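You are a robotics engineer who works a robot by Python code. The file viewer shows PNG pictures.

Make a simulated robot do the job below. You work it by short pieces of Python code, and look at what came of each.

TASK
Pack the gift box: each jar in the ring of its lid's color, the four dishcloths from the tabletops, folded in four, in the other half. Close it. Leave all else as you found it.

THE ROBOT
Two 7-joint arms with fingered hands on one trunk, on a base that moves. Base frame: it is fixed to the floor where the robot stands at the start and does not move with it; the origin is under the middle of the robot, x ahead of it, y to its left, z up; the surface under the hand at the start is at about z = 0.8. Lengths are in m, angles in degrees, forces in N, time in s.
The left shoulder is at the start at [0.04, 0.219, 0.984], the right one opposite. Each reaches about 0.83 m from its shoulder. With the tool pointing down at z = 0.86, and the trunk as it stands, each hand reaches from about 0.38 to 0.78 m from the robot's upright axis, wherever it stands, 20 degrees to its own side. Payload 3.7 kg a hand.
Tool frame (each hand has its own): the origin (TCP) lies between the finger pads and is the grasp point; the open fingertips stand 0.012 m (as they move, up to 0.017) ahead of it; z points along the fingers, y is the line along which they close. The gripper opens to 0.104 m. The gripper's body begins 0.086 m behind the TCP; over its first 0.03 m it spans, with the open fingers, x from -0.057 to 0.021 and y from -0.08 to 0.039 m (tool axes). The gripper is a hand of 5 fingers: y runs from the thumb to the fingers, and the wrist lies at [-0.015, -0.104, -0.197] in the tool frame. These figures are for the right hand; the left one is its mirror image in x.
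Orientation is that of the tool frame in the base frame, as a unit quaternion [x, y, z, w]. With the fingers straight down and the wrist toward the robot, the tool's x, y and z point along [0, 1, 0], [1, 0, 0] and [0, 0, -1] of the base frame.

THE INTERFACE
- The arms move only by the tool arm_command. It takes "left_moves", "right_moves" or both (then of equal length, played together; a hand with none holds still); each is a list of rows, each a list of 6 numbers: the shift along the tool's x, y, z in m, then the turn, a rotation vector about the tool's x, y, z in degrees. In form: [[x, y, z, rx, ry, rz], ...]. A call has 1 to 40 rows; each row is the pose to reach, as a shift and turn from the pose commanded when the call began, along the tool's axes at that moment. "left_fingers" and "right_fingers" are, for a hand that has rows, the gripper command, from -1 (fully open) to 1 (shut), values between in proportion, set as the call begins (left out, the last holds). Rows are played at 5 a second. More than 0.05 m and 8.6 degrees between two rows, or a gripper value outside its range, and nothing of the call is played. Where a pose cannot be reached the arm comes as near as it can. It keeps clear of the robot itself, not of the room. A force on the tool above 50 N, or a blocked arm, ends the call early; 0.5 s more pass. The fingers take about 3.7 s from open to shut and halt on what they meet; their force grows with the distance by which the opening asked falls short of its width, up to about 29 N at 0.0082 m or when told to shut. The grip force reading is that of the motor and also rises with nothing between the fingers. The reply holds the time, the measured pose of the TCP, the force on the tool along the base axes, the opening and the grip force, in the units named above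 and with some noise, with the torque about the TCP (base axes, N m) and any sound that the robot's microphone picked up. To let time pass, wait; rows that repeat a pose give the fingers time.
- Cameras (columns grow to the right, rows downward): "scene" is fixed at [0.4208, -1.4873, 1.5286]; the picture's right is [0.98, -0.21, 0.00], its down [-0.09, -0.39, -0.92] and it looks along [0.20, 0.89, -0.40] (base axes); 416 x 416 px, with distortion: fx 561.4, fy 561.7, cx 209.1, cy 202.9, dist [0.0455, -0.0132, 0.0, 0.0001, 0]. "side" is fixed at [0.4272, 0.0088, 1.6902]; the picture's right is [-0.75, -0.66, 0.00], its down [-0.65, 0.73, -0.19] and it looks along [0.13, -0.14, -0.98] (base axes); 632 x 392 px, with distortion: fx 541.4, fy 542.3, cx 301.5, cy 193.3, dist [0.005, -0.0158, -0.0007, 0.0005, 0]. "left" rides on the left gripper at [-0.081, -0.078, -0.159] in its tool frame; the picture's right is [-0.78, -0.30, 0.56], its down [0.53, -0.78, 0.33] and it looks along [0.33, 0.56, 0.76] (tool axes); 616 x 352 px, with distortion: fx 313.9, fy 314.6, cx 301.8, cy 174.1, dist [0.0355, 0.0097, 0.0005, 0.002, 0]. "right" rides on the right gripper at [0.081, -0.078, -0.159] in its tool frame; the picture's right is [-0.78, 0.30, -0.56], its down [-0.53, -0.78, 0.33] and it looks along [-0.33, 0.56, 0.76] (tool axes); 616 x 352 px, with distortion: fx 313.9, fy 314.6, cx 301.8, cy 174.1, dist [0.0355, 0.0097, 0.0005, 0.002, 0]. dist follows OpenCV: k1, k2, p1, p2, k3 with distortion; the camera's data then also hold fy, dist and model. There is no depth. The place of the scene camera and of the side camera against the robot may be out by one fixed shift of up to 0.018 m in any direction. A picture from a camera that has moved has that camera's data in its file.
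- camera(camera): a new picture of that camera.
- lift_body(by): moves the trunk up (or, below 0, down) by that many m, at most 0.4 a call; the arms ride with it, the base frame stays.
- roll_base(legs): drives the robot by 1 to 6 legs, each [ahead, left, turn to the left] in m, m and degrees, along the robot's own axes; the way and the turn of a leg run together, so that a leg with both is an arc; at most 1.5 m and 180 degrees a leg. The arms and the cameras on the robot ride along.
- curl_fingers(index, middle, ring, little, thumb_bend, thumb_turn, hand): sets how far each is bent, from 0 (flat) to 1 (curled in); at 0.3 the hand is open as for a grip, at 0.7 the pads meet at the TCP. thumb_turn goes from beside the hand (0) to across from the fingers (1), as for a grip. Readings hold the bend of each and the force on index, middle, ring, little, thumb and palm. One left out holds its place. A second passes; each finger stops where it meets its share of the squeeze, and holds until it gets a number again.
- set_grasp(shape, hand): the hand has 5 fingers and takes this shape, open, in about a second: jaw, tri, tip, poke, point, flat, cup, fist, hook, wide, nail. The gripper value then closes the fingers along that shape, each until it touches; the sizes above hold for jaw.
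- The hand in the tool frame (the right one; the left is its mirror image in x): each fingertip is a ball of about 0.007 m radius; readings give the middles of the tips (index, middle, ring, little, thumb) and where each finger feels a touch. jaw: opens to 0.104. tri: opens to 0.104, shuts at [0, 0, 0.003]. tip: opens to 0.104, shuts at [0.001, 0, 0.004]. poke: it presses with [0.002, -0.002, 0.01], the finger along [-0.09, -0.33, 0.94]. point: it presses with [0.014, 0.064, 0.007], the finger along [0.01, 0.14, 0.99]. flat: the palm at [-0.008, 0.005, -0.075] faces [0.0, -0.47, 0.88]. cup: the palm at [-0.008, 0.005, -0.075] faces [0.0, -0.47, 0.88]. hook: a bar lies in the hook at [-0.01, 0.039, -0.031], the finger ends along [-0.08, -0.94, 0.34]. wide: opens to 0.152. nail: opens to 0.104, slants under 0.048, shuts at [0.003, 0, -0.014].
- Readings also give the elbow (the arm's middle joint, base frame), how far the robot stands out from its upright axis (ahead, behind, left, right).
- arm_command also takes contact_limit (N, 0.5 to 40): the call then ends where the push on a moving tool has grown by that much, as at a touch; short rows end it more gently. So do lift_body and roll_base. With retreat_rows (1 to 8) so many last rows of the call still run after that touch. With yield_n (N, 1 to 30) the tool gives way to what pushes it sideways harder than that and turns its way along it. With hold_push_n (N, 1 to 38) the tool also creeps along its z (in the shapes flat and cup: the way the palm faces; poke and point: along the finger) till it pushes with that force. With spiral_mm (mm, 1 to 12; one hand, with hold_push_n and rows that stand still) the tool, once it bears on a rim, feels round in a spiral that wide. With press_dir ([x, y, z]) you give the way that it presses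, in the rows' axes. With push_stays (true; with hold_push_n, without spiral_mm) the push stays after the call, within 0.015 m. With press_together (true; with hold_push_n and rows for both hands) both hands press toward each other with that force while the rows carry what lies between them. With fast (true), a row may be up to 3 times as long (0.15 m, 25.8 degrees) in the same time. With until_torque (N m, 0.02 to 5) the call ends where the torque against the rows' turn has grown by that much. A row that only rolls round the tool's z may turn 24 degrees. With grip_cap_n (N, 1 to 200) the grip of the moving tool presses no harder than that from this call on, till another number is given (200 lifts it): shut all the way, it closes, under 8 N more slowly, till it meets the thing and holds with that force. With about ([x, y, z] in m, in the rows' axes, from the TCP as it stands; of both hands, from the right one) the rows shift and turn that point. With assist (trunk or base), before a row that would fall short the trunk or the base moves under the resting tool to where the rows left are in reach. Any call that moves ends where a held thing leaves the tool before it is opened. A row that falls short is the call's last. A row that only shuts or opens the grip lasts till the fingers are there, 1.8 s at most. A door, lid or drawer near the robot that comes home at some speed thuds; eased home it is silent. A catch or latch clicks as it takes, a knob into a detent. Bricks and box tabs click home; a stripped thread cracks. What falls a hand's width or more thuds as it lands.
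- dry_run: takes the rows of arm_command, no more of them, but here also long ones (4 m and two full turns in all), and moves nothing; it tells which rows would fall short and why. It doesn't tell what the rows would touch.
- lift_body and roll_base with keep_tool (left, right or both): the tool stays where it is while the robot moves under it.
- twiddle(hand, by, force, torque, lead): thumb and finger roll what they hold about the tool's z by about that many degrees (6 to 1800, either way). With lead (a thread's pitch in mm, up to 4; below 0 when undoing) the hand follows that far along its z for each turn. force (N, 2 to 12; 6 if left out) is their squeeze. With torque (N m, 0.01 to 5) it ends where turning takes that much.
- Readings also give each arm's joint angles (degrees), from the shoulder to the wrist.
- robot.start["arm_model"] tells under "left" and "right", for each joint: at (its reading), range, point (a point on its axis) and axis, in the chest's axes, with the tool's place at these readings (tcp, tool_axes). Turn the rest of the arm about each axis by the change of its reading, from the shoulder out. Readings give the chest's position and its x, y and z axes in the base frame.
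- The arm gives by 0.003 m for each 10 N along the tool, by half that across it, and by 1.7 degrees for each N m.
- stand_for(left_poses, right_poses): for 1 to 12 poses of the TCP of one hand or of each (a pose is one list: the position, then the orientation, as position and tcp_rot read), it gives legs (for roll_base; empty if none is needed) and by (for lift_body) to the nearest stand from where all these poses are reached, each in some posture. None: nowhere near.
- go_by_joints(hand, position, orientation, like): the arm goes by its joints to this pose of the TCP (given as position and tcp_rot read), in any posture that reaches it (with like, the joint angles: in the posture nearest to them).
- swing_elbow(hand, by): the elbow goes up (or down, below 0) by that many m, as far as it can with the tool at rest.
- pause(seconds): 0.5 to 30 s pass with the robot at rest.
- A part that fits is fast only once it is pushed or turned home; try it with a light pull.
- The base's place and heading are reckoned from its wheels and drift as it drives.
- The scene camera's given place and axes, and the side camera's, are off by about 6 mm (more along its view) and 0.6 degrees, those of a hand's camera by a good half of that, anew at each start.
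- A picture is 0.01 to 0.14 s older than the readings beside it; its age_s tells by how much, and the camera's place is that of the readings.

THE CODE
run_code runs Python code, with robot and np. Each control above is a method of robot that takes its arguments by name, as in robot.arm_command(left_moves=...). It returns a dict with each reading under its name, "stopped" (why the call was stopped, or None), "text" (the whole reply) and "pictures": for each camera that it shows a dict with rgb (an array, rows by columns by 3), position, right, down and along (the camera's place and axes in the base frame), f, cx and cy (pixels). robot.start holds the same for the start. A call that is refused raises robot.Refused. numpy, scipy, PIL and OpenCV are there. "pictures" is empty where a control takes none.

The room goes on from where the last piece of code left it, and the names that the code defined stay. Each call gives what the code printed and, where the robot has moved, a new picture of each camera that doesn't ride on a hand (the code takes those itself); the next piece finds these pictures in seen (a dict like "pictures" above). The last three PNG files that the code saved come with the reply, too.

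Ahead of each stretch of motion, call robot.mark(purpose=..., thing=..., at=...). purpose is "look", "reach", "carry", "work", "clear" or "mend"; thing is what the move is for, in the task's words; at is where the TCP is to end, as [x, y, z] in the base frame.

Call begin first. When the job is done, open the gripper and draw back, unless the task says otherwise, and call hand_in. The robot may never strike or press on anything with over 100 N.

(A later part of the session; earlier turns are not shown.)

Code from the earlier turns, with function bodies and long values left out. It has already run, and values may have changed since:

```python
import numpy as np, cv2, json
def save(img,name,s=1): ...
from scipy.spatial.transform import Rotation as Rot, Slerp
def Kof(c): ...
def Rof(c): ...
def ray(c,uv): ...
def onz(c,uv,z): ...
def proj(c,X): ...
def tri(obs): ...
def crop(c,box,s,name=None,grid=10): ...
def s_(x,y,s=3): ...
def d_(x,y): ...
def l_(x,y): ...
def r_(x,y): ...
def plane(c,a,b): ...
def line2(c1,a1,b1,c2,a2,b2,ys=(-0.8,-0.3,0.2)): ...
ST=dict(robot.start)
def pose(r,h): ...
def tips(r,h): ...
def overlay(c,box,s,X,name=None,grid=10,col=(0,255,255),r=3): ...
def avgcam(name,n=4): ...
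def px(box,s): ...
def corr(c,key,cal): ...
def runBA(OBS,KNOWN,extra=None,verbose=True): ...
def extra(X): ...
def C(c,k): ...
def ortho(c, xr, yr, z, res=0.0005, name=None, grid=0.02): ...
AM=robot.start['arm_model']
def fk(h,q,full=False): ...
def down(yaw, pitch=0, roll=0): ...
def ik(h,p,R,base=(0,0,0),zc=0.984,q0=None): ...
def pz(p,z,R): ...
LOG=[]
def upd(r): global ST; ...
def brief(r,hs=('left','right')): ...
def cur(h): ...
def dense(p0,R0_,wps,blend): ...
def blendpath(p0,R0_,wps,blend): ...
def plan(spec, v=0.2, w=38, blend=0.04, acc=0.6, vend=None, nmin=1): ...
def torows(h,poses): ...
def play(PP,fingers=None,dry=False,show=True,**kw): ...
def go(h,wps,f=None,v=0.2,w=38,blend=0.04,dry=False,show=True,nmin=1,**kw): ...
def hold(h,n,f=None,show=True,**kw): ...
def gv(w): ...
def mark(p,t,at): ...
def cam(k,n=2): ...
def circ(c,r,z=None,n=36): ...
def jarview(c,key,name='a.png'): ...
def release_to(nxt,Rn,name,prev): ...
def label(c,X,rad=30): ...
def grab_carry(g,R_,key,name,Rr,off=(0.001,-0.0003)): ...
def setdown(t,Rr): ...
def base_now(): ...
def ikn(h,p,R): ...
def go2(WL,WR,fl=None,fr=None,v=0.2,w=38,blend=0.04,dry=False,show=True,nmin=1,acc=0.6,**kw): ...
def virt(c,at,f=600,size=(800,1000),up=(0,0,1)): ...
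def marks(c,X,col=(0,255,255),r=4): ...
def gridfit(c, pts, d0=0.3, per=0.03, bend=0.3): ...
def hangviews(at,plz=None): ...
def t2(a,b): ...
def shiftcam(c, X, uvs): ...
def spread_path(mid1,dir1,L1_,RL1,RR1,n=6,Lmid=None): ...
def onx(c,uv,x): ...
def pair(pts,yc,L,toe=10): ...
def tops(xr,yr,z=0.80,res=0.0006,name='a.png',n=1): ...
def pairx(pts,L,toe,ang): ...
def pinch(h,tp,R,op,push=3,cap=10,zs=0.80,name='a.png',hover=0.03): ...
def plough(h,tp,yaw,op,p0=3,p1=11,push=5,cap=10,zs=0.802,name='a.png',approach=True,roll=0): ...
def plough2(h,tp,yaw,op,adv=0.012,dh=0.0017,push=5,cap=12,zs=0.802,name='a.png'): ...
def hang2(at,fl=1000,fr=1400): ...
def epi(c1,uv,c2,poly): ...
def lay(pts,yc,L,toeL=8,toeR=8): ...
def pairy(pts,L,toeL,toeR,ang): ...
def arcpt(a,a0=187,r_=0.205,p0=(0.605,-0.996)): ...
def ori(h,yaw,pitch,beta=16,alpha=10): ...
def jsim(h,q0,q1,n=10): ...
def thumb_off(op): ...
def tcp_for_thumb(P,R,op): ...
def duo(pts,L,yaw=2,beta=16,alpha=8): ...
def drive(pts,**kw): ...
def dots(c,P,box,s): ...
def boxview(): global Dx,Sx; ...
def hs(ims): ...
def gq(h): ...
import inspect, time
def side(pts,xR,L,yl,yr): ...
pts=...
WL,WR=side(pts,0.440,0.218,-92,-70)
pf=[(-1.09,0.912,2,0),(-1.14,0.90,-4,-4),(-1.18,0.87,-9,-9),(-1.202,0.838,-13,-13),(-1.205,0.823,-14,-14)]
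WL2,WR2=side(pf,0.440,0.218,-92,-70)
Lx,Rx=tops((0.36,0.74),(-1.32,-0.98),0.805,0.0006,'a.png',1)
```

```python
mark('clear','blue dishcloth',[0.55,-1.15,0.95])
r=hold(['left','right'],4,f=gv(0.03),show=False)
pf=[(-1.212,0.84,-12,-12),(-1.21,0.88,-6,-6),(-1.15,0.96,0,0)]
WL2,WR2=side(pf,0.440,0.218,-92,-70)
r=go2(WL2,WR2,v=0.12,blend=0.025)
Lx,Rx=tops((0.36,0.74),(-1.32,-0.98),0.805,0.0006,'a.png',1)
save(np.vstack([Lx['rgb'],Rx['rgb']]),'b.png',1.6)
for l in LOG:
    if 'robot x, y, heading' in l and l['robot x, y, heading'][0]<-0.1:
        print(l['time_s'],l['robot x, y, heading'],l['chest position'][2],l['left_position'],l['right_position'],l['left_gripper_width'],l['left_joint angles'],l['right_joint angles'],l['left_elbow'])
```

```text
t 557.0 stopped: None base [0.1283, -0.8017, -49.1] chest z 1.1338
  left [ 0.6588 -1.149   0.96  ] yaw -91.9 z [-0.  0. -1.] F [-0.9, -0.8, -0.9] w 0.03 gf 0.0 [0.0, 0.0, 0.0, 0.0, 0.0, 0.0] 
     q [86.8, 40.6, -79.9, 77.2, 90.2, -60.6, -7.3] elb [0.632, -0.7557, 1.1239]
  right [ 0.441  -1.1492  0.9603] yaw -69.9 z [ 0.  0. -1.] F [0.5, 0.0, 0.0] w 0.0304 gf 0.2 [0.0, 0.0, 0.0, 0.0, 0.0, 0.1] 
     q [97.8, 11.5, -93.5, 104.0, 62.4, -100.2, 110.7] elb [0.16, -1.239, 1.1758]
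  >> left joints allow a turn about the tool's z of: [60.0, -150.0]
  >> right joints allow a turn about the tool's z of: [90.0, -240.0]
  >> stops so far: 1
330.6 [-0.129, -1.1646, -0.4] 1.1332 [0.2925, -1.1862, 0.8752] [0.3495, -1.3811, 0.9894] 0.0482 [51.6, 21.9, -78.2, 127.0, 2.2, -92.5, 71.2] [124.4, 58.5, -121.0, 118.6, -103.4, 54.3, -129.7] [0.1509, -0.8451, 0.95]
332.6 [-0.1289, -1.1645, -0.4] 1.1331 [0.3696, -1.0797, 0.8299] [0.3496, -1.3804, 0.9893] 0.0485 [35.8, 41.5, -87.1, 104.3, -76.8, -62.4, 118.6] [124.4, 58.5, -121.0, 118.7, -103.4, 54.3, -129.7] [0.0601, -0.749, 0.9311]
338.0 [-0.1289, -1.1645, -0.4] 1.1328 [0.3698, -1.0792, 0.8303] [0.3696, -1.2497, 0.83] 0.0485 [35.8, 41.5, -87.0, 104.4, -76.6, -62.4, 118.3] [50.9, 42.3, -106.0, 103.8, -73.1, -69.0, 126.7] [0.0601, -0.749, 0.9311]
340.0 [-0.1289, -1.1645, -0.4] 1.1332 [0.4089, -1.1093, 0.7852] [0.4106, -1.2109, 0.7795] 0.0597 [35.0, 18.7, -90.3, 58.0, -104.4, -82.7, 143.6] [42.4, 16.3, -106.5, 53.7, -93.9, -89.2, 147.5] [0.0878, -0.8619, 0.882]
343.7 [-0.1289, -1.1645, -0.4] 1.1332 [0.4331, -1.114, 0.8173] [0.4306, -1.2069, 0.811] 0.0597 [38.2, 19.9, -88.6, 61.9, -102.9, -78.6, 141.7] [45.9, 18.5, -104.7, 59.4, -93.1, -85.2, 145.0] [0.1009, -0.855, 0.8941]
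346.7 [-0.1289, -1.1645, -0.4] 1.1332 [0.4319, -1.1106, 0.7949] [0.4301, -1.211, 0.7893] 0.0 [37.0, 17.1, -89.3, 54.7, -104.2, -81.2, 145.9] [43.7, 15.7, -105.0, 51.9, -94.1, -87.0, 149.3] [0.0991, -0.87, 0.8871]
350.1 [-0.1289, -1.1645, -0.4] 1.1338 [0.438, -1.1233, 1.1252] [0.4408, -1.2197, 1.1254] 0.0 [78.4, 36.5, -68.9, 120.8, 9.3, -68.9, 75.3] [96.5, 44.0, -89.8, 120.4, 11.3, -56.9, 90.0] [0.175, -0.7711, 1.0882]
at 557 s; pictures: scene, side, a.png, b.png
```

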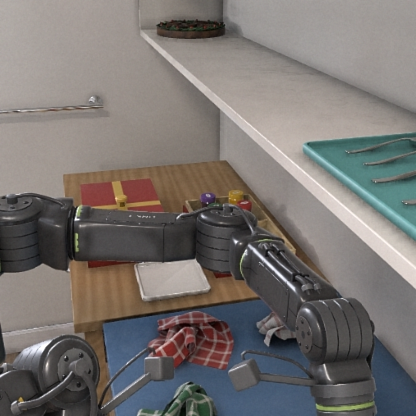

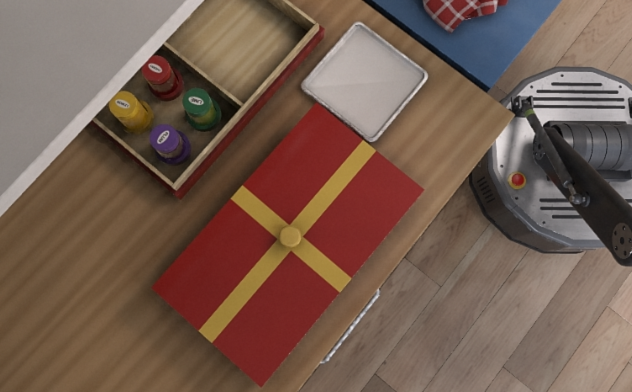

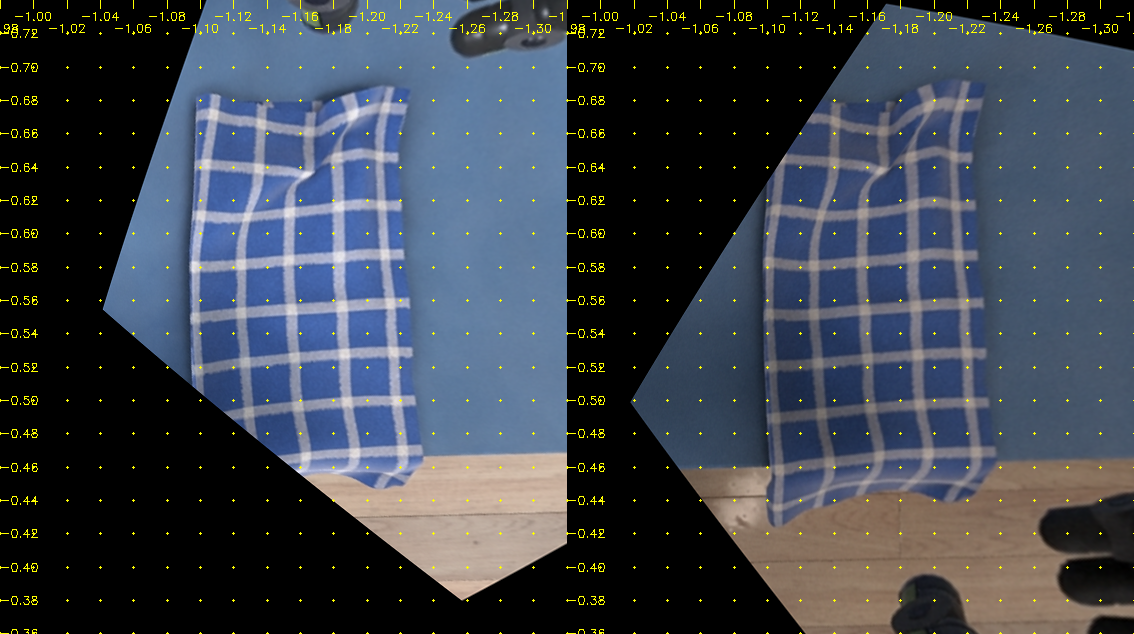

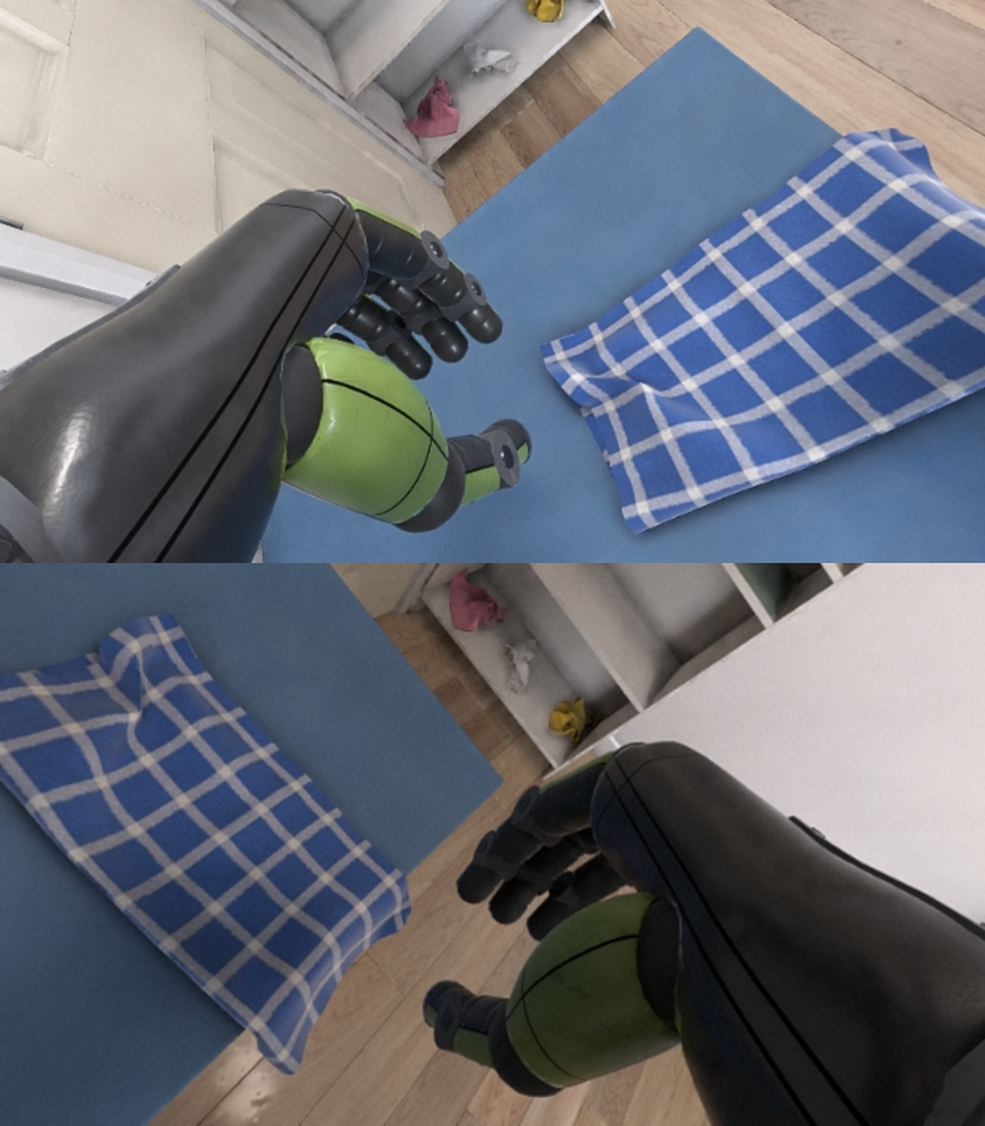

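```python
yc=-1.165
mark('reach','blue dishcloth',[0.37,yc,0.83])
r=drive([(-0.129,yc,0)])
RLl=ori('left',2,65,16,8);RRl=ori('right',2,65,16,8)
pl,Rl=cur('left');pr,Rr=cur('right')
WL=[((0.40,-1.04,0.92),ori('left',-12,40,10,5)),((0.37,yc+0.085,0.83),RLl)]
WR=[((0.35,-1.22,0.91),ori('right',-3,40,10,5)),((0.37,yc-0.085,0.83),RRl)]
go2(WL,WR,dry=True)
print(ikn('left',*WL[0]),ikn('left',*WL[1]),ikn('right',*WR[0]),ikn('right',*WR[1]))
```

```text
t 560.2 stopped: None base [-0.1344, -1.1663, -1.3] chest z 1.1338
  left [ 0.4771 -1.0037  0.9598] yaw -43.7 z [-0. -0. -1.] F [0.2, -1.3, -1.0] w 0.03 gf 0.1 [0.0, 0.1, 0.0, 0.0, 0.0, 0.1] 
     q [86.8, 40.6, -79.9, 77.3, 90.2, -60.6, -7.2] elb [0.167, -0.7609, 1.124]
  right [ 0.3323 -1.1658  0.9603] yaw -21.8 z [-0.  0. -1.] F [0.4, 0.2, 0.2] w 0.0304 gf 0.0 [0.0, 0.0, 0.0, 0.0, 0.0, 0.0] 
     q [97.8, 11.5, -93.5, 104.1, 62.4, -100.2, 110.7] elb [0.212, -1.4349, 1.176]
  >> stops so far: 1
13 every row is in reach
left fingertips at the last pose, as now bent (base frame): [[0.381, -1.089, 0.849], [0.386, -1.073, 0.85], [0.386, -1.055, 0.851], [0.38, -1.039, 0.857], [0.364, -1.077, 0.808]]
right fingertips at the last pose, as now bent (base frame): [[0.38, -1.24, 0.848], [0.385, -1.256, 0.848], [0.388, -1.273, 0.851], [0.383, -1.291, 0.857], [0.364, -1.253, 0.807]]
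(array([ 14.,  30., -20., 122.,  19., -44.,  22.]), 0.0, array([-0.  , -0.79,  0.87])) (array([ 14.,  36., -57., 104.,  92.,  45., -63.]), 0.0, array([-0.01, -0.77,  0.88])) (array([  92.,   27., -126.,  127.,   -8.,  -89.,  123.]), 0.0, array([ 0.19, -1.52,  1.13])) (array([  77.,   25., -144.,  102.,  -53.,  -94.,  142.]), 0.0, array([ 0.18, -1.51,  1.05]))
at 560 s; pictures: scene, side
```

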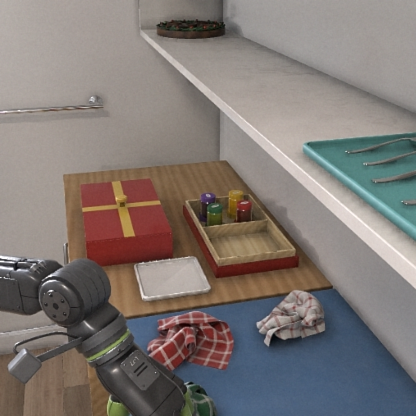

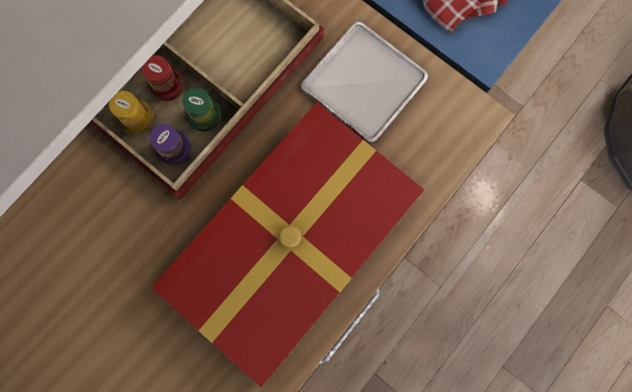

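```python
def trace(h,wps,n=3,base=None,zc=None,q0=None,start=None):
    p0,R0=cur(h) if start is None else start
    q=np.array(ST[h+'_joint angles'] if q0 is None else q0,float);b=base_now() if base is None else base;zc=ST['chest position'][2] if zc is None else zc
    for p,R in wps:
        sl=Slerp([0,1],Rot.concatenate([R0,R]));mx=0
        for t in np.arange(1,n+1)/n:
            q,e,el=ik(h,np.array(p0)*(1-t)+np.array(p)*t,sl(t),b,zc,q);mx=max(mx,e)
        print(h,np.round(p,3),q,mx,el);p0,R0=p,R
    return q
WL=[((0.39,-1.06,0.91),ori('left',-10,14,10,5)),((0.37,yc+0.085,0.83),RLl)]
WR=[((0.35,-1.22,0.91),ori('right',-8,30,10,5)),((0.37,yc-0.085,0.83),RRl)]
trace('left',WL,6);trace('right',WR,6)
```

```text
left [ 0.39 -1.06  0.91] [ 68.  50. -77. 117.  37. -56.  64.] 0 [ 0.12 -0.72  1.06]
left [ 0.37 -1.08  0.83] [ 29.  41. -79. 104. -79. -59. 119.] 0 [ 0.04 -0.76  0.92]
right [ 0.35 -1.22  0.91] [  92.   28. -117.  127.    8.  -88.  119.] 0 [ 0.19 -1.52  1.14]
right [ 0.37 -1.25  0.83] [  75.   27. -141.  102.  -55.  -92.  140.] 0 [ 0.17 -1.52  1.05]
at 560 s; pictures: none, as the robot has not moved
```

```python
r=go2(WL,WR,fl=gv(0.06),fr=gv(0.06),v=0.15)
L1=cam('left',2);R1=cam('right',2)
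at=(0.445,-1.165,0.785)
vl1=virt(L1,at,1100,(750,700));vr1=virt(R1,at,1100,(750,700))
save(np.hstack([vl1['rgb'],vr1['rgb']]),'a.png')
save(np.vstack([L1['rgb'],R1['rgb']]),'b.png',1.6)
```

```text
t 564.1 stopped: None base [-0.1344, -1.1663, -1.2] chest z 1.1343
  left [ 0.3704 -1.0795  0.8297] yaw -17.2 z [ 0.88 -0.25 -0.41] F [1.4, -0.5, -0.9] w 0.0601 gf 0.1 [0.0, 0.1, 0.0, 0.0, 0.0, 0.1] 
     q [30.0, 41.3, -79.1, 103.6, -78.6, -59.0, 119.2] elb [0.0421, -0.7552, 0.9193]
  right [ 0.3698 -1.2501  0.8299] yaw 20.7 z [ 0.86  0.31 -0.41] F [-0.4, 0.5, 0.3] w 0.0594 gf 0.1 [0.0, 0.1, 0.0, 0.1, 0.1, 0.0] 
     q [63.4, 35.8, -122.6, 101.6, -65.1, -79.5, 132.9] elb [0.1309, -1.5619, 1.006]
  >> left joints allow a turn about the tool's z of: [130.0, -160.0]
  >> right joints allow a turn about the tool's z of: [170.0, -120.0]
  >> stops so far: 1
at 564 s; pictures: scene, side, a.png, b.png
```

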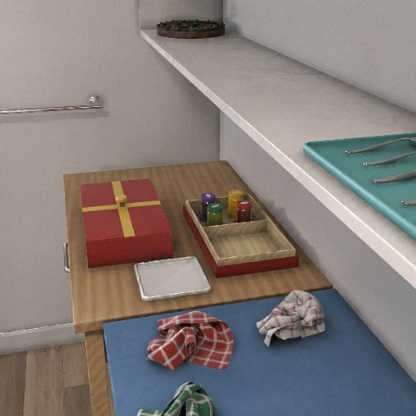

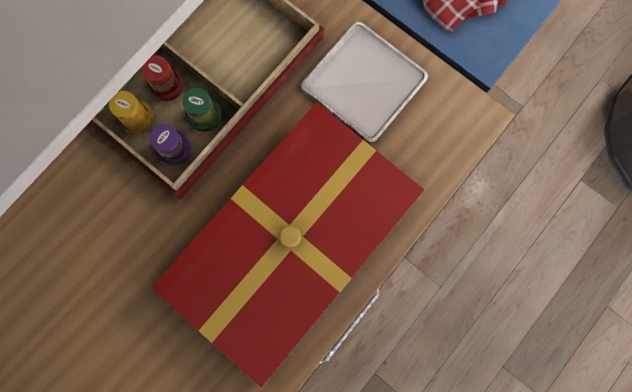

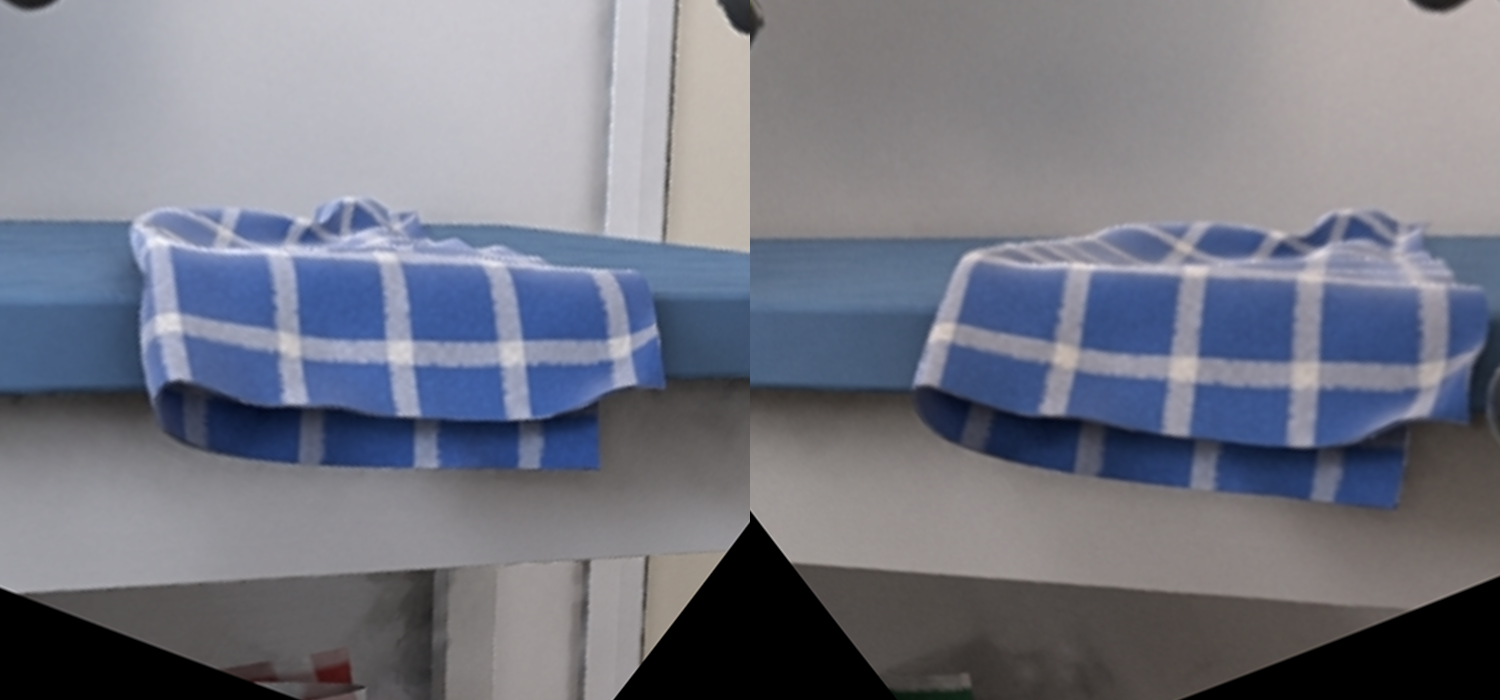

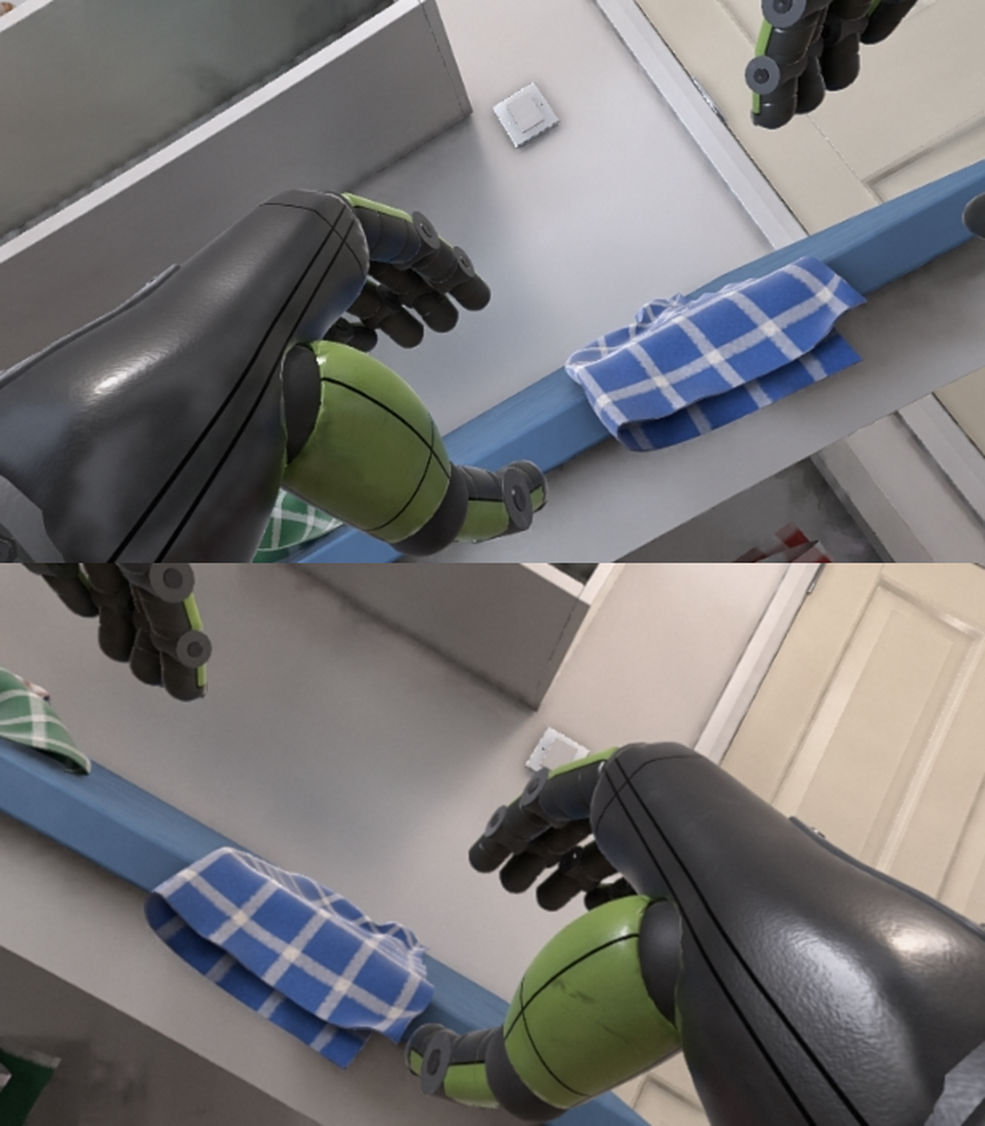

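```python
pl={'tubeL':(153,400),'lowR':(598,467),'topR':(664,387),'lowline1':(196,445),'lowline2':(311,463),'lowline3':(427,467),'lowline4':(530,467),'x1':(166,324),'x2':(289,345),'x3':(400,352),'x4':(511,355),'x5':(619,347)}
pr={'tubeL':(914,392),'lowR':(1396,508),'topR':(1468,421),'lowline1':(972,448),'lowline2':(1087,474),'lowline3':(1204,488),'lowline4':(1325,500),'x1':(940,336),'x2':(1065,356),'x3':(1181,367),'x4':(1305,376),'x5':(1430,374)}
for k in pl:
    X,e=tri([(vl1,pl[k]),(vr1,(pr[k][0]-750,pr[k][1]))]);print(k,X.round(4),e)
for uv in [(50,302),(50,390),(720,300),(720,378)]: print(onx(vl1,uv,0.46))
for uv in [(50,310),(50,390)]: print(onx(vr1,uv,0.46))
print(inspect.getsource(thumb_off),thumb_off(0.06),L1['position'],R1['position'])
```

```text
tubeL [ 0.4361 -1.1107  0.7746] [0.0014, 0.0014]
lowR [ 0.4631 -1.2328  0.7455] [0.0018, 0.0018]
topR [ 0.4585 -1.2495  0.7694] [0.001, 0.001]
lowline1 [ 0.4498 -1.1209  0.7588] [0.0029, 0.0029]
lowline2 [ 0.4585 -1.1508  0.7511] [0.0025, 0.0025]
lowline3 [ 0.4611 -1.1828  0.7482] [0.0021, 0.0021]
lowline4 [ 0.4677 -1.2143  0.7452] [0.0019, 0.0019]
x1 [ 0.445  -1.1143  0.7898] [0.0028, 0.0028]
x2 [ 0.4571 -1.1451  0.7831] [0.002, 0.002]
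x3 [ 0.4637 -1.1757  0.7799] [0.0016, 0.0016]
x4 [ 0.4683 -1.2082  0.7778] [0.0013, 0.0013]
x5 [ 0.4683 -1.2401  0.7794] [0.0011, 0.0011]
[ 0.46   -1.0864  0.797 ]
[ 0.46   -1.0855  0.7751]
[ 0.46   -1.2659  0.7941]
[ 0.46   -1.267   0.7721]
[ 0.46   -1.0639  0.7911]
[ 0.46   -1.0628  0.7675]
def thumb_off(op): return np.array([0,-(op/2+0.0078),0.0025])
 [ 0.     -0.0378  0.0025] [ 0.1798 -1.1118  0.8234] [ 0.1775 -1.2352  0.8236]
at 564 s; pictures: none, as the robot has not moved
```

```python
RL=ori('left',2,90,16,8);RR=ori('right',2,90,16,8)
pL=tcp_for_thumb((0.410,-1.124,0.738),RL,0.06);pR=tcp_for_thumb((0.412,-1.217,0.733),RR,0.06)
print(pL,pR)
mark('reach','blue dishcloth',((pL+pR)/2).round(3).tolist())
r=go2([((0.385,-1.105,0.79),ori('left',2,82,16,8)),(pL,RL)],[((0.385,-1.225,0.787),ori('right',2,82,16,8)),(pR,RR)],v=0.12)
L2=cam('left',2);R2=cam('right',2)
at=(0.445,-1.165,0.77)
vl2=virt(L2,at,1000,(750,700));vr2=virt(R2,at,1000,(750,700))
save(np.hstack([vl2['rgb'],vr2['rgb']]),'a.png')
print(tips(ST,'left').round(4),tips(ST,'right').round(4))
```

```text
[ 0.4063 -1.1285  0.7754] [ 0.408  -1.2128  0.7704]
t 565.6 stopped: None base [-0.1344, -1.1663, -1.2] chest z 1.1344
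  left [ 0.4062 -1.1284  0.7759] yaw -104.8 z [ 0.97 -0.25  0.  ] F [1.5, 0.2, -0.3] w 0.0601 gf 0.1 [0.0, 0.1, 0.0, 0.1, 0.0, 0.0] 
     q [32.1, 15.0, -84.7, 52.4, -109.2, -81.6, 145.5] elb [0.077, -0.8869, 0.8721]
  right [ 0.4078 -1.2132  0.7703] yaw 110.3 z [0.95 0.31 0.01] F [-0.3, 0.7, 0.2] w 0.0594 gf 0.1 [0.1, 0.0, 0.0, 0.0, 0.1, 0.0] 
     q [46.1, 10.5, -119.8, 46.7, -82.1, -95.0, 151.6] elb [0.1201, -1.4299, 0.909]
  >> left joints allow a turn about the tool's z of: [90.0, -40.0]
  >> right joints allow a turn about the tool's z of: [30.0, -320.0]
  >> stops so far: 1
[[ 0.4078 -1.1402  0.8127]
 [ 0.4113 -1.1237  0.814 ]
 [ 0.4115 -1.1061  0.8173]
 [ 0.4026 -1.0911  0.8212]
 [ 0.4114 -1.1248  0.7388]] [[ 0.4085 -1.2021  0.8058]
 [ 0.4132 -1.2173  0.8081]
 [ 0.415  -1.2346  0.8107]
 [ 0.407  -1.2511  0.8148]
 [ 0.4122 -1.2173  0.732 ]]
at 566 s; pictures: scene, side, a.png
```

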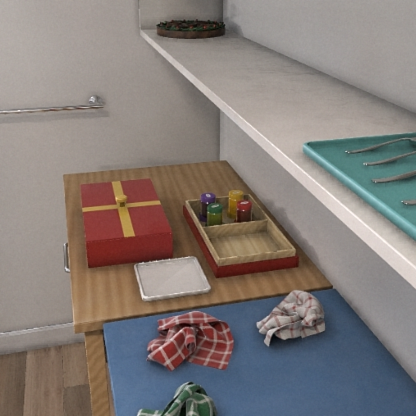

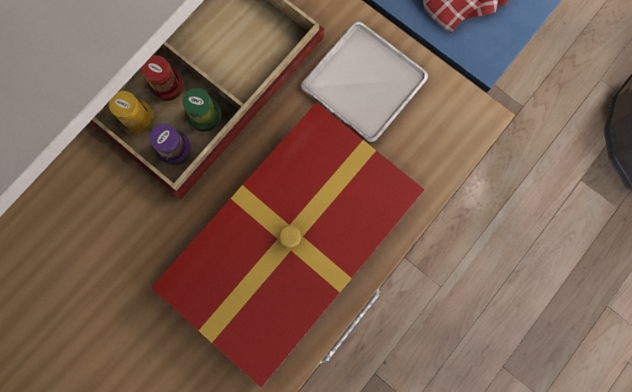

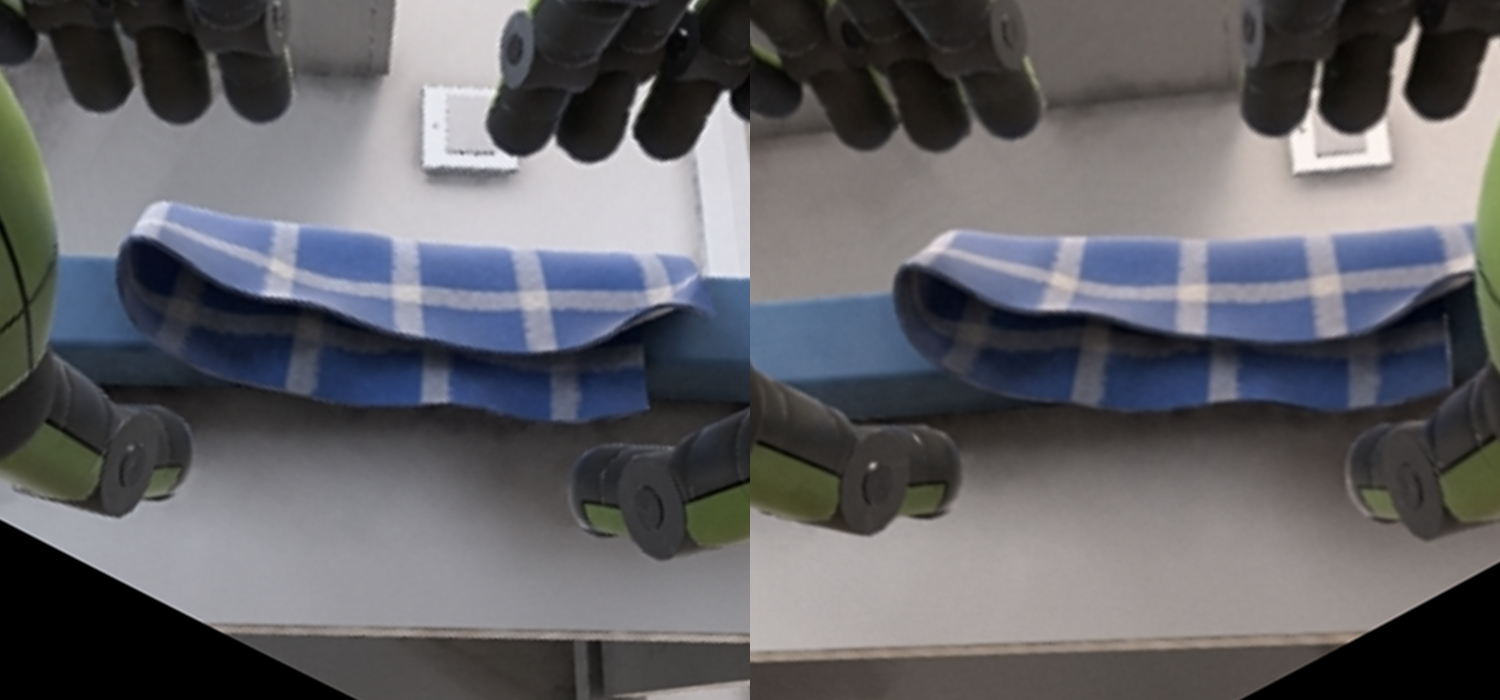

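```python
pl2={'tubeL':(118,268),'lowR':(648,408),'topR':(714,314),'lowline1':(168,352),'lowline2':(301,395),'lowline3':(434,404),'lowline4':(565,421),'x1':(150,220),'x2':(280,270),'x3':(406,295),'x4':(535,301),'x5':(658,296)}
pr2={'tubeL':(894,290),'lowR':(1452,386),'lowline1':(956,372),'lowline2':(1088,402),'lowline3':(1223,401),'lowline4':(1364,408),'x2':(1060,283),'x3':(1191,295),'x4':(1326,289),'x5':(1458,268)}
for k in pl2:
    X,e=tri([(vl1,pl[k]),(vl2,pl2[k])]);s='%s L %s %s'%(k,X.round(4),e[0])
    if k in pr2:
        X,e=tri([(vr1,(pr[k][0]-750,pr[k][1])),(vr2,(pr2[k][0]-750,pr2[k][1]))]);s+='  R %s %s'%(X.round(4),e[0])
    print(s)
for x in (0.445,0.452,0.46):
    print(x,'L top',onx(vl1,(100,302),x)[2].round(4),onx(vl2,(90,258),x)[2].round(4),'bot',onx(vl1,(100,390),x)[2].round(4),onx(vl2,(90,345),x)[2].round(4),'| R top',onx(vr1,(100,310),x)[2].round(4),onx(vr2,(100,297),x)[2].round(4),'bot',onx(vr1,(100,390),x)[2].round(4),onx(vr2,(100,378),x)[2].round(4))
print(proj(vl2,tips(ST,'left')[4]),proj(vl2,tips(ST,'right')[4]),proj(vr2,tips(ST,'left')[4]),proj(vr2,tips(ST,'right')[4]))
```

```text
tubeL L [ 0.4227 -1.1112  0.7787] 0.0005  R [ 0.4197 -1.1187  0.7764] 0.0002
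lowR L [ 0.4376 -1.2223  0.7543] 0.0006  R [ 0.4316 -1.2331  0.7525] 0.0001
topR L [ 0.4346 -1.2381  0.775 ] 0.0005
lowline1 L [ 0.4353 -1.1205  0.7652] 0.0003  R [ 0.4297 -1.1299  0.7609] 0.0006
lowline2 L [ 0.4416 -1.1486  0.758 ] 0.0003  R [ 0.4355 -1.158   0.7546] 0.0004
lowline3 L [ 0.4403 -1.1774  0.7558] 0.0001  R [ 0.4354 -1.1874  0.7531] 0.0001
lowline4 L [ 0.4443 -1.2061  0.7534] 0.0003  R [ 0.4389 -1.2163  0.7512] 0.0001
x1 L [ 0.4313 -1.1147  0.7945] 0.0007
x2 L [ 0.4408 -1.1432  0.7875] 0.0002  R [ 0.4371 -1.1514  0.7841] 0.0002
x3 L [ 0.4464 -1.1719  0.7842] 0.0003  R [ 0.4424 -1.1803  0.7816] 0.0003
x4 L [ 0.446  -1.2013  0.7827] 0.0006  R [ 0.4421 -1.2107  0.7807] 0.0
x5 L [ 0.4451 -1.23    0.784 ] 0.0003  R [ 0.4402 -1.2394  0.7827] 0.0003
0.445 L top 0.7982 0.7921 bot 0.7773 0.7706 | R top 0.7932 0.7883 bot 0.7712 0.7669
0.452 L top 0.7976 0.7956 bot 0.776 0.7733 | R top 0.7924 0.7918 bot 0.7698 0.7698
0.46 L top 0.7968 0.7995 bot 0.7747 0.7764 | R top 0.7915 0.7959 bot 0.7683 0.773
[[157.1575 441.3928]] [[668.4941 482.7755]] [[140.3462 446.3376]] [[640.3573 461.7169]]
at 566 s; pictures: none, as the robot has not moved
```

```python
op=0.068
PL=[(0.435,0.742),(0.452,0.747),(0.451,0.761),(0.444,0.772),(0.438,0.779)]
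PR=[(0.437,0.733),(0.457,0.736),(0.455,0.751),(0.444,0.763),(0.435,0.773)]
WL=[(tcp_for_thumb((x,-1.126,z),RL,op),RL) for x,z in PL];WR=[(tcp_for_thumb((x,-1.219,z),RR,op),RR) for x,z in PR]
r=go2(WL,WR,fl=gv(op),fr=gv(op),v=0.05,blend=0.006,contact_limit=6)
L3=cam('left',2);R3=cam('right',2)
at=(0.445,-1.17,0.785)
vl3=virt(L3,at,900,(750,700));vr3=virt(R3,at,900,(750,700))
save(np.hstack([vl3['rgb'],vr3['rgb']]),'a.png')
print(tips(ST,'left').round(4),tips(ST,'right').round(4))
```

```text
t 569.6 stopped: None base [-0.1344, -1.1663, -1.2] chest z 1.1342
  left [ 0.4343 -1.1307  0.8199] yaw -101.9 z [ 0.97 -0.24 -0.01] F [0.2, 0.0, -0.3] w 0.067 gf 0.0 [0.0, 0.1, 0.0, 0.0, 0.0, 0.0] 
     q [35.8, 18.6, -82.6, 61.2, -106.6, -74.9, 141.1] elb [0.0929, -0.8679, 0.8882]
  right [ 0.4309 -1.2148  0.8147] yaw 109.3 z [0.95 0.31 0.  ] F [-0.3, 0.1, -0.1] w 0.0667 gf 0.1 [0.0, 0.0, 0.1, 0.0, 0.0, 0.0] 
     q [52.3, 15.4, -117.7, 57.6, -81.9, -91.0, 147.2] elb [0.139, -1.4571, 0.9371]
  >> left joints allow a turn about the tool's z of: [90.0, -60.0]
  >> right joints allow a turn about the tool's z of: [40.0, -310.0]
  >> stops so far: 1
[[ 0.4358 -1.1443  0.8598]
 [ 0.4393 -1.127   0.8619]
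 [ 0.4396 -1.1094  0.8647]
 [ 0.431  -1.0922  0.8687]
 [ 0.4383 -1.1257  0.7785]] [[ 0.4316 -1.2028  0.855 ]
 [ 0.4365 -1.2191  0.8569]
 [ 0.4376 -1.2356  0.8595]
 [ 0.4301 -1.2521  0.861 ]
 [ 0.4362 -1.2189  0.7726]]
at 570 s; pictures: scene, side, a.png
```

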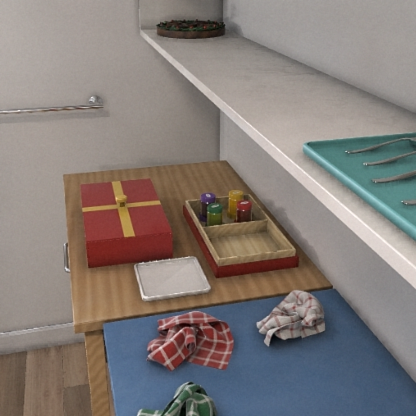

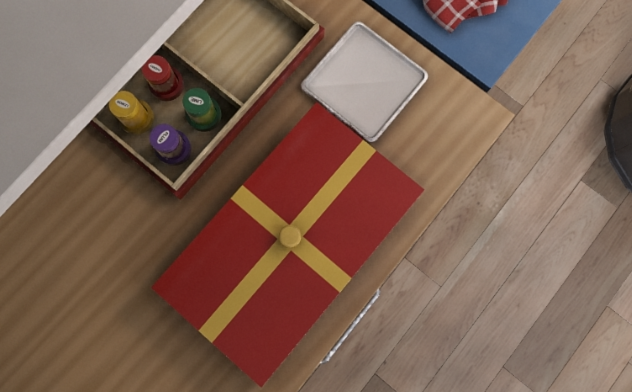

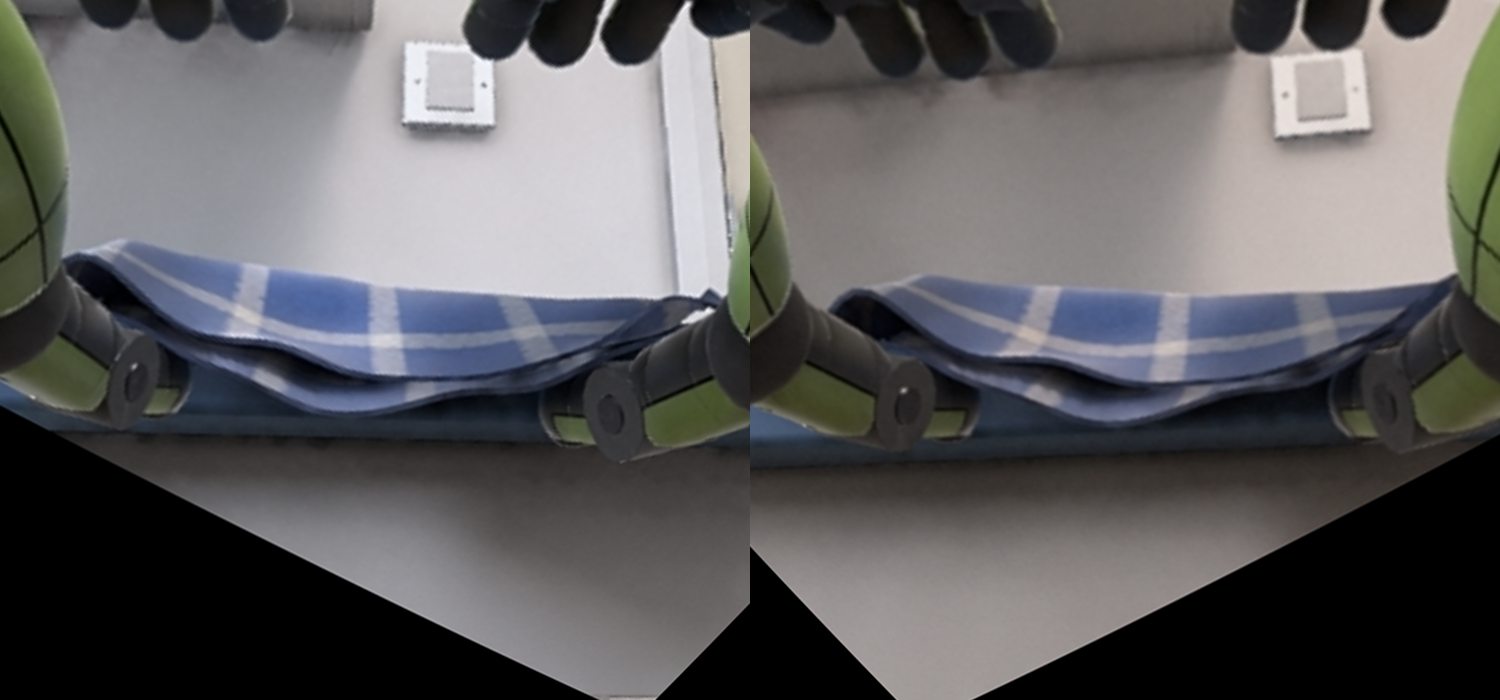

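```python
def closeon(tl,tr,n=14,cap=10):
    PP={}
    for h,t,R in (('left',tl,RL),('right',tr,RR)):
        p0,_=cur(h);p1=tcp_for_thumb(t,R,0.002)
        PP[h]=[(p0+(p1-p0)*min(1,(i+1)/(n-2)),R) for i in range(n)]
    return play(PP,{'left':1,'right':1},False,True,grip_cap_n=cap)
r=closeon((0.436,-1.125,0.787),(0.433,-1.220,0.782))
print(gq('left'),gq('right'))
L3=cam('left',2);R3=cam('right',2)
vl3=virt(L3,at,900,(750,700));vr3=virt(R3,at,900,(750,700))
save(np.hstack([vl3['rgb'],vr3['rgb']]),'a.png')
```

```text
t 572.9 stopped: None base [-0.1344, -1.1663, -1.2] chest z 1.1342
  left [ 0.4336 -1.1259  0.7958] yaw -102.3 z [ 0.97 -0.25 -0.  ] F [0.2, -0.1, 0.1] w 0.0 gf 9.9 [0.0, 0.1, 0.1, 0.1, 0.1, 0.1] 
     q [35.1, 15.7, -83.6, 53.4, -108.1, -78.0, 145.7] elb [0.0908, -0.8842, 0.882]
  right [ 0.4305 -1.2195  0.7913] yaw 109.3 z [0.95 0.31 0.  ] F [0.0, 0.3, 0.2] w 0.0 gf 9.9 [0.1, 0.0, 0.0, 0.1, 0.0, 0.1] 
     q [48.9, 12.5, -117.6, 49.2, -82.7, -91.9, 151.7] elb [0.13, -1.441, 0.9221]
  >> left joints allow a turn about the tool's z of: [90.0, -40.0]
  >> right joints allow a turn about the tool's z of: [30.0, -320.0]
  >> stops so far: 1
{'dy': 0.0128, 'splay': 0.0168, 'di': 0.0143, 'dm': 0.0168, 'gf': 9.9} {'dy': 0.0139, 'splay': 0.0178, 'di': 0.0153, 'dm': 0.0181, 'gf': 9.9}
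at 573 s; pictures: scene, side, a.png
```

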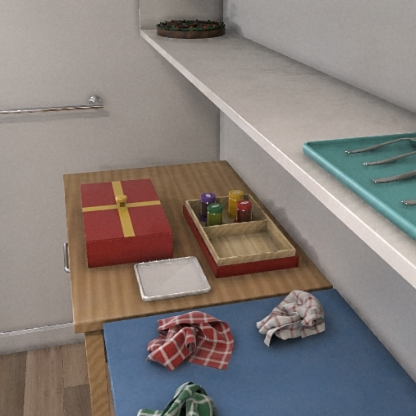

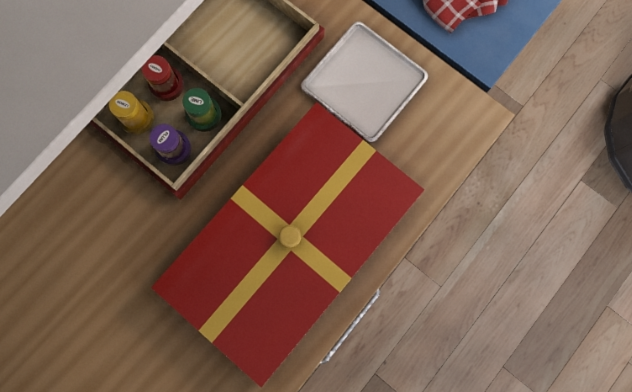

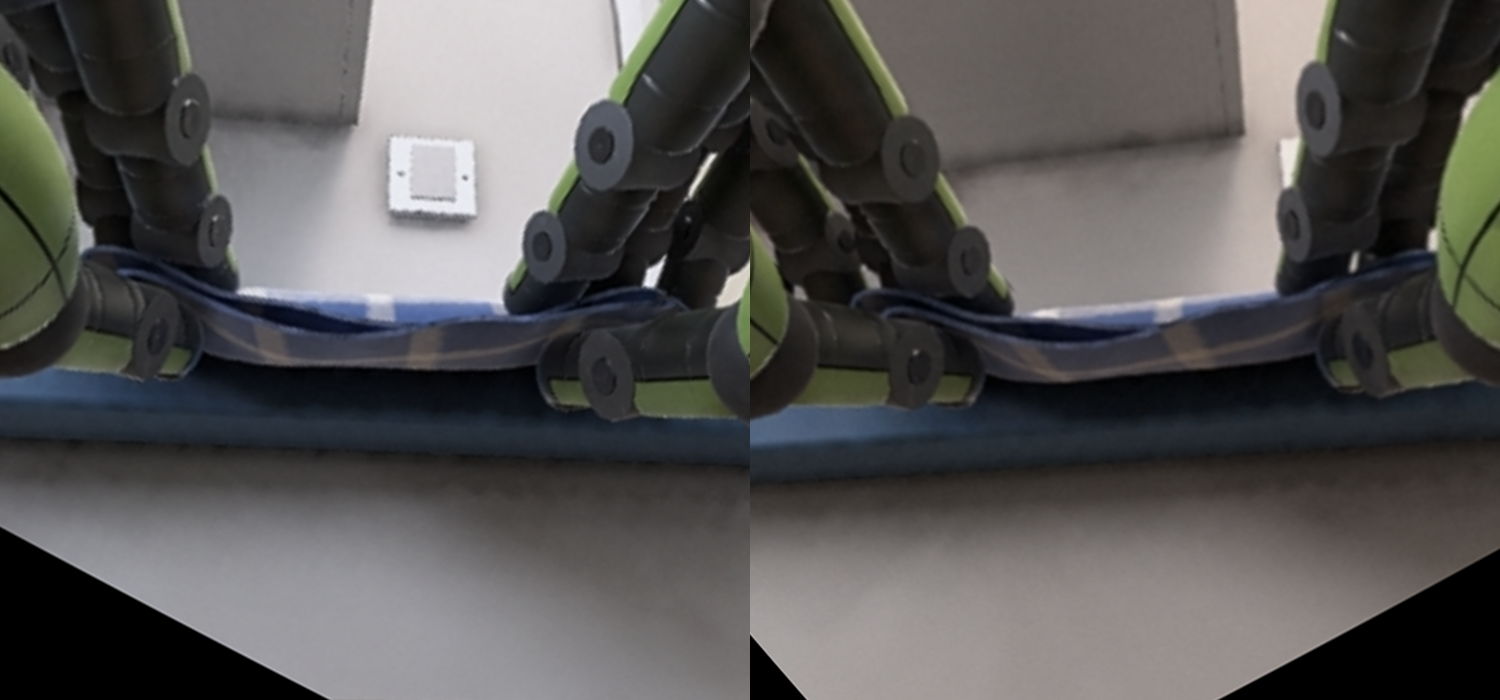

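```python
y=-1.1727
mark('carry','blue dishcloth',[0.70,-0.25,1.125])
WL,WR=duo([(0.435,y,0.84,86),(0.455,y,0.95,68),(0.46,y,1.06,55),(0.44,y,1.125,48)],0.096)
r=go2(WL,WR,v=0.16)
print(gq('left'),gq('right'))
assert gq('left')['gf']>6 and gq('right')['gf']>6
r=drive([(0.055,-0.45,0),(0.12,-0.235,0)])
print(gq('left'),gq('right'))
time.sleep(2)
Lx=cam('left',1);Rx=cam('right',1)
save(np.vstack([Lx['rgb'],Rx['rgb']]),'b.png',1.6)
boxview()
```

```text
t 576.0 stopped: None base [-0.1344, -1.1663, -1.2] chest z 1.1327
  left [ 0.4388 -1.1251  1.1258] yaw -9.8 z [ 0.72 -0.25 -0.64] F [0.0, -2.9, -1.0] w 0.0 gf 10.2 [0.0, 0.0, 0.0, 0.0, 0.0, 0.0] 
     q [72.4, 35.1, -61.4, 120.1, 8.8, -69.3, 68.9] elb [0.1721, -0.784, 1.061]
  right [ 0.4407 -1.2213  1.1248] yaw 14.2 z [ 0.71  0.3  -0.64] F [0.3, 1.6, -0.5] w 0.0 gf 9.8 [0.0, 0.0, 0.0, 0.1, 0.1, 0.1] 
     q [109.6, 41.0, -105.6, 118.2, 8.6, -53.3, 103.6] elb [0.1361, -1.5839, 1.213]
  >> left joints allow a turn about the tool's z of: [60.0, -60.0]
  >> right joints allow a turn about the tool's z of: [110.0, -340.0]
  >> stops so far: 1
{'dy': 0.0128, 'splay': 0.018, 'di': 0.0152, 'dm': 0.0166, 'gf': 10.2} {'dy': 0.0121, 'splay': 0.0175, 'di': 0.0145, 'dm': 0.016, 'gf': 9.8}
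t 582.0 stopped: None base [0.1136, -0.2255, -0.3] chest z 1.1328
  left [ 0.6879 -0.1745  1.1249] yaw -9.3 z [ 0.73 -0.24 -0.64] F [-0.1, -2.8, -1.1] w 0.0 gf 9.4 [0.0, 0.0, 0.0, 0.1, 0.0, 0.0] 
     q [72.4, 35.1, -61.4, 120.1, 8.8, -69.4, 68.8] elb [0.4169, 0.1619, 1.061]
  right [ 0.6914 -0.2707  1.1248] yaw 14.9 z [ 0.7   0.31 -0.64] F [-0.3, 1.4, -0.4] w 0.0 gf 10.0 [0.0, 0.0, 0.1, 0.0, 0.0, 0.0] 
     q [109.6, 40.9, -105.6, 118.1, 8.6, -53.3, 103.6] elb [0.3899, -0.6369, 1.213]
  >> stops so far: 1
{'dy': 0.0128, 'splay': 0.018, 'di': 0.0152, 'dm': 0.0166, 'gf': 9.4} {'dy': 0.0121, 'splay': 0.0175, 'di': 0.0145, 'dm': 0.016, 'gf': 10.0}
at 583 s; pictures: scene, side, b.png, a.png
```

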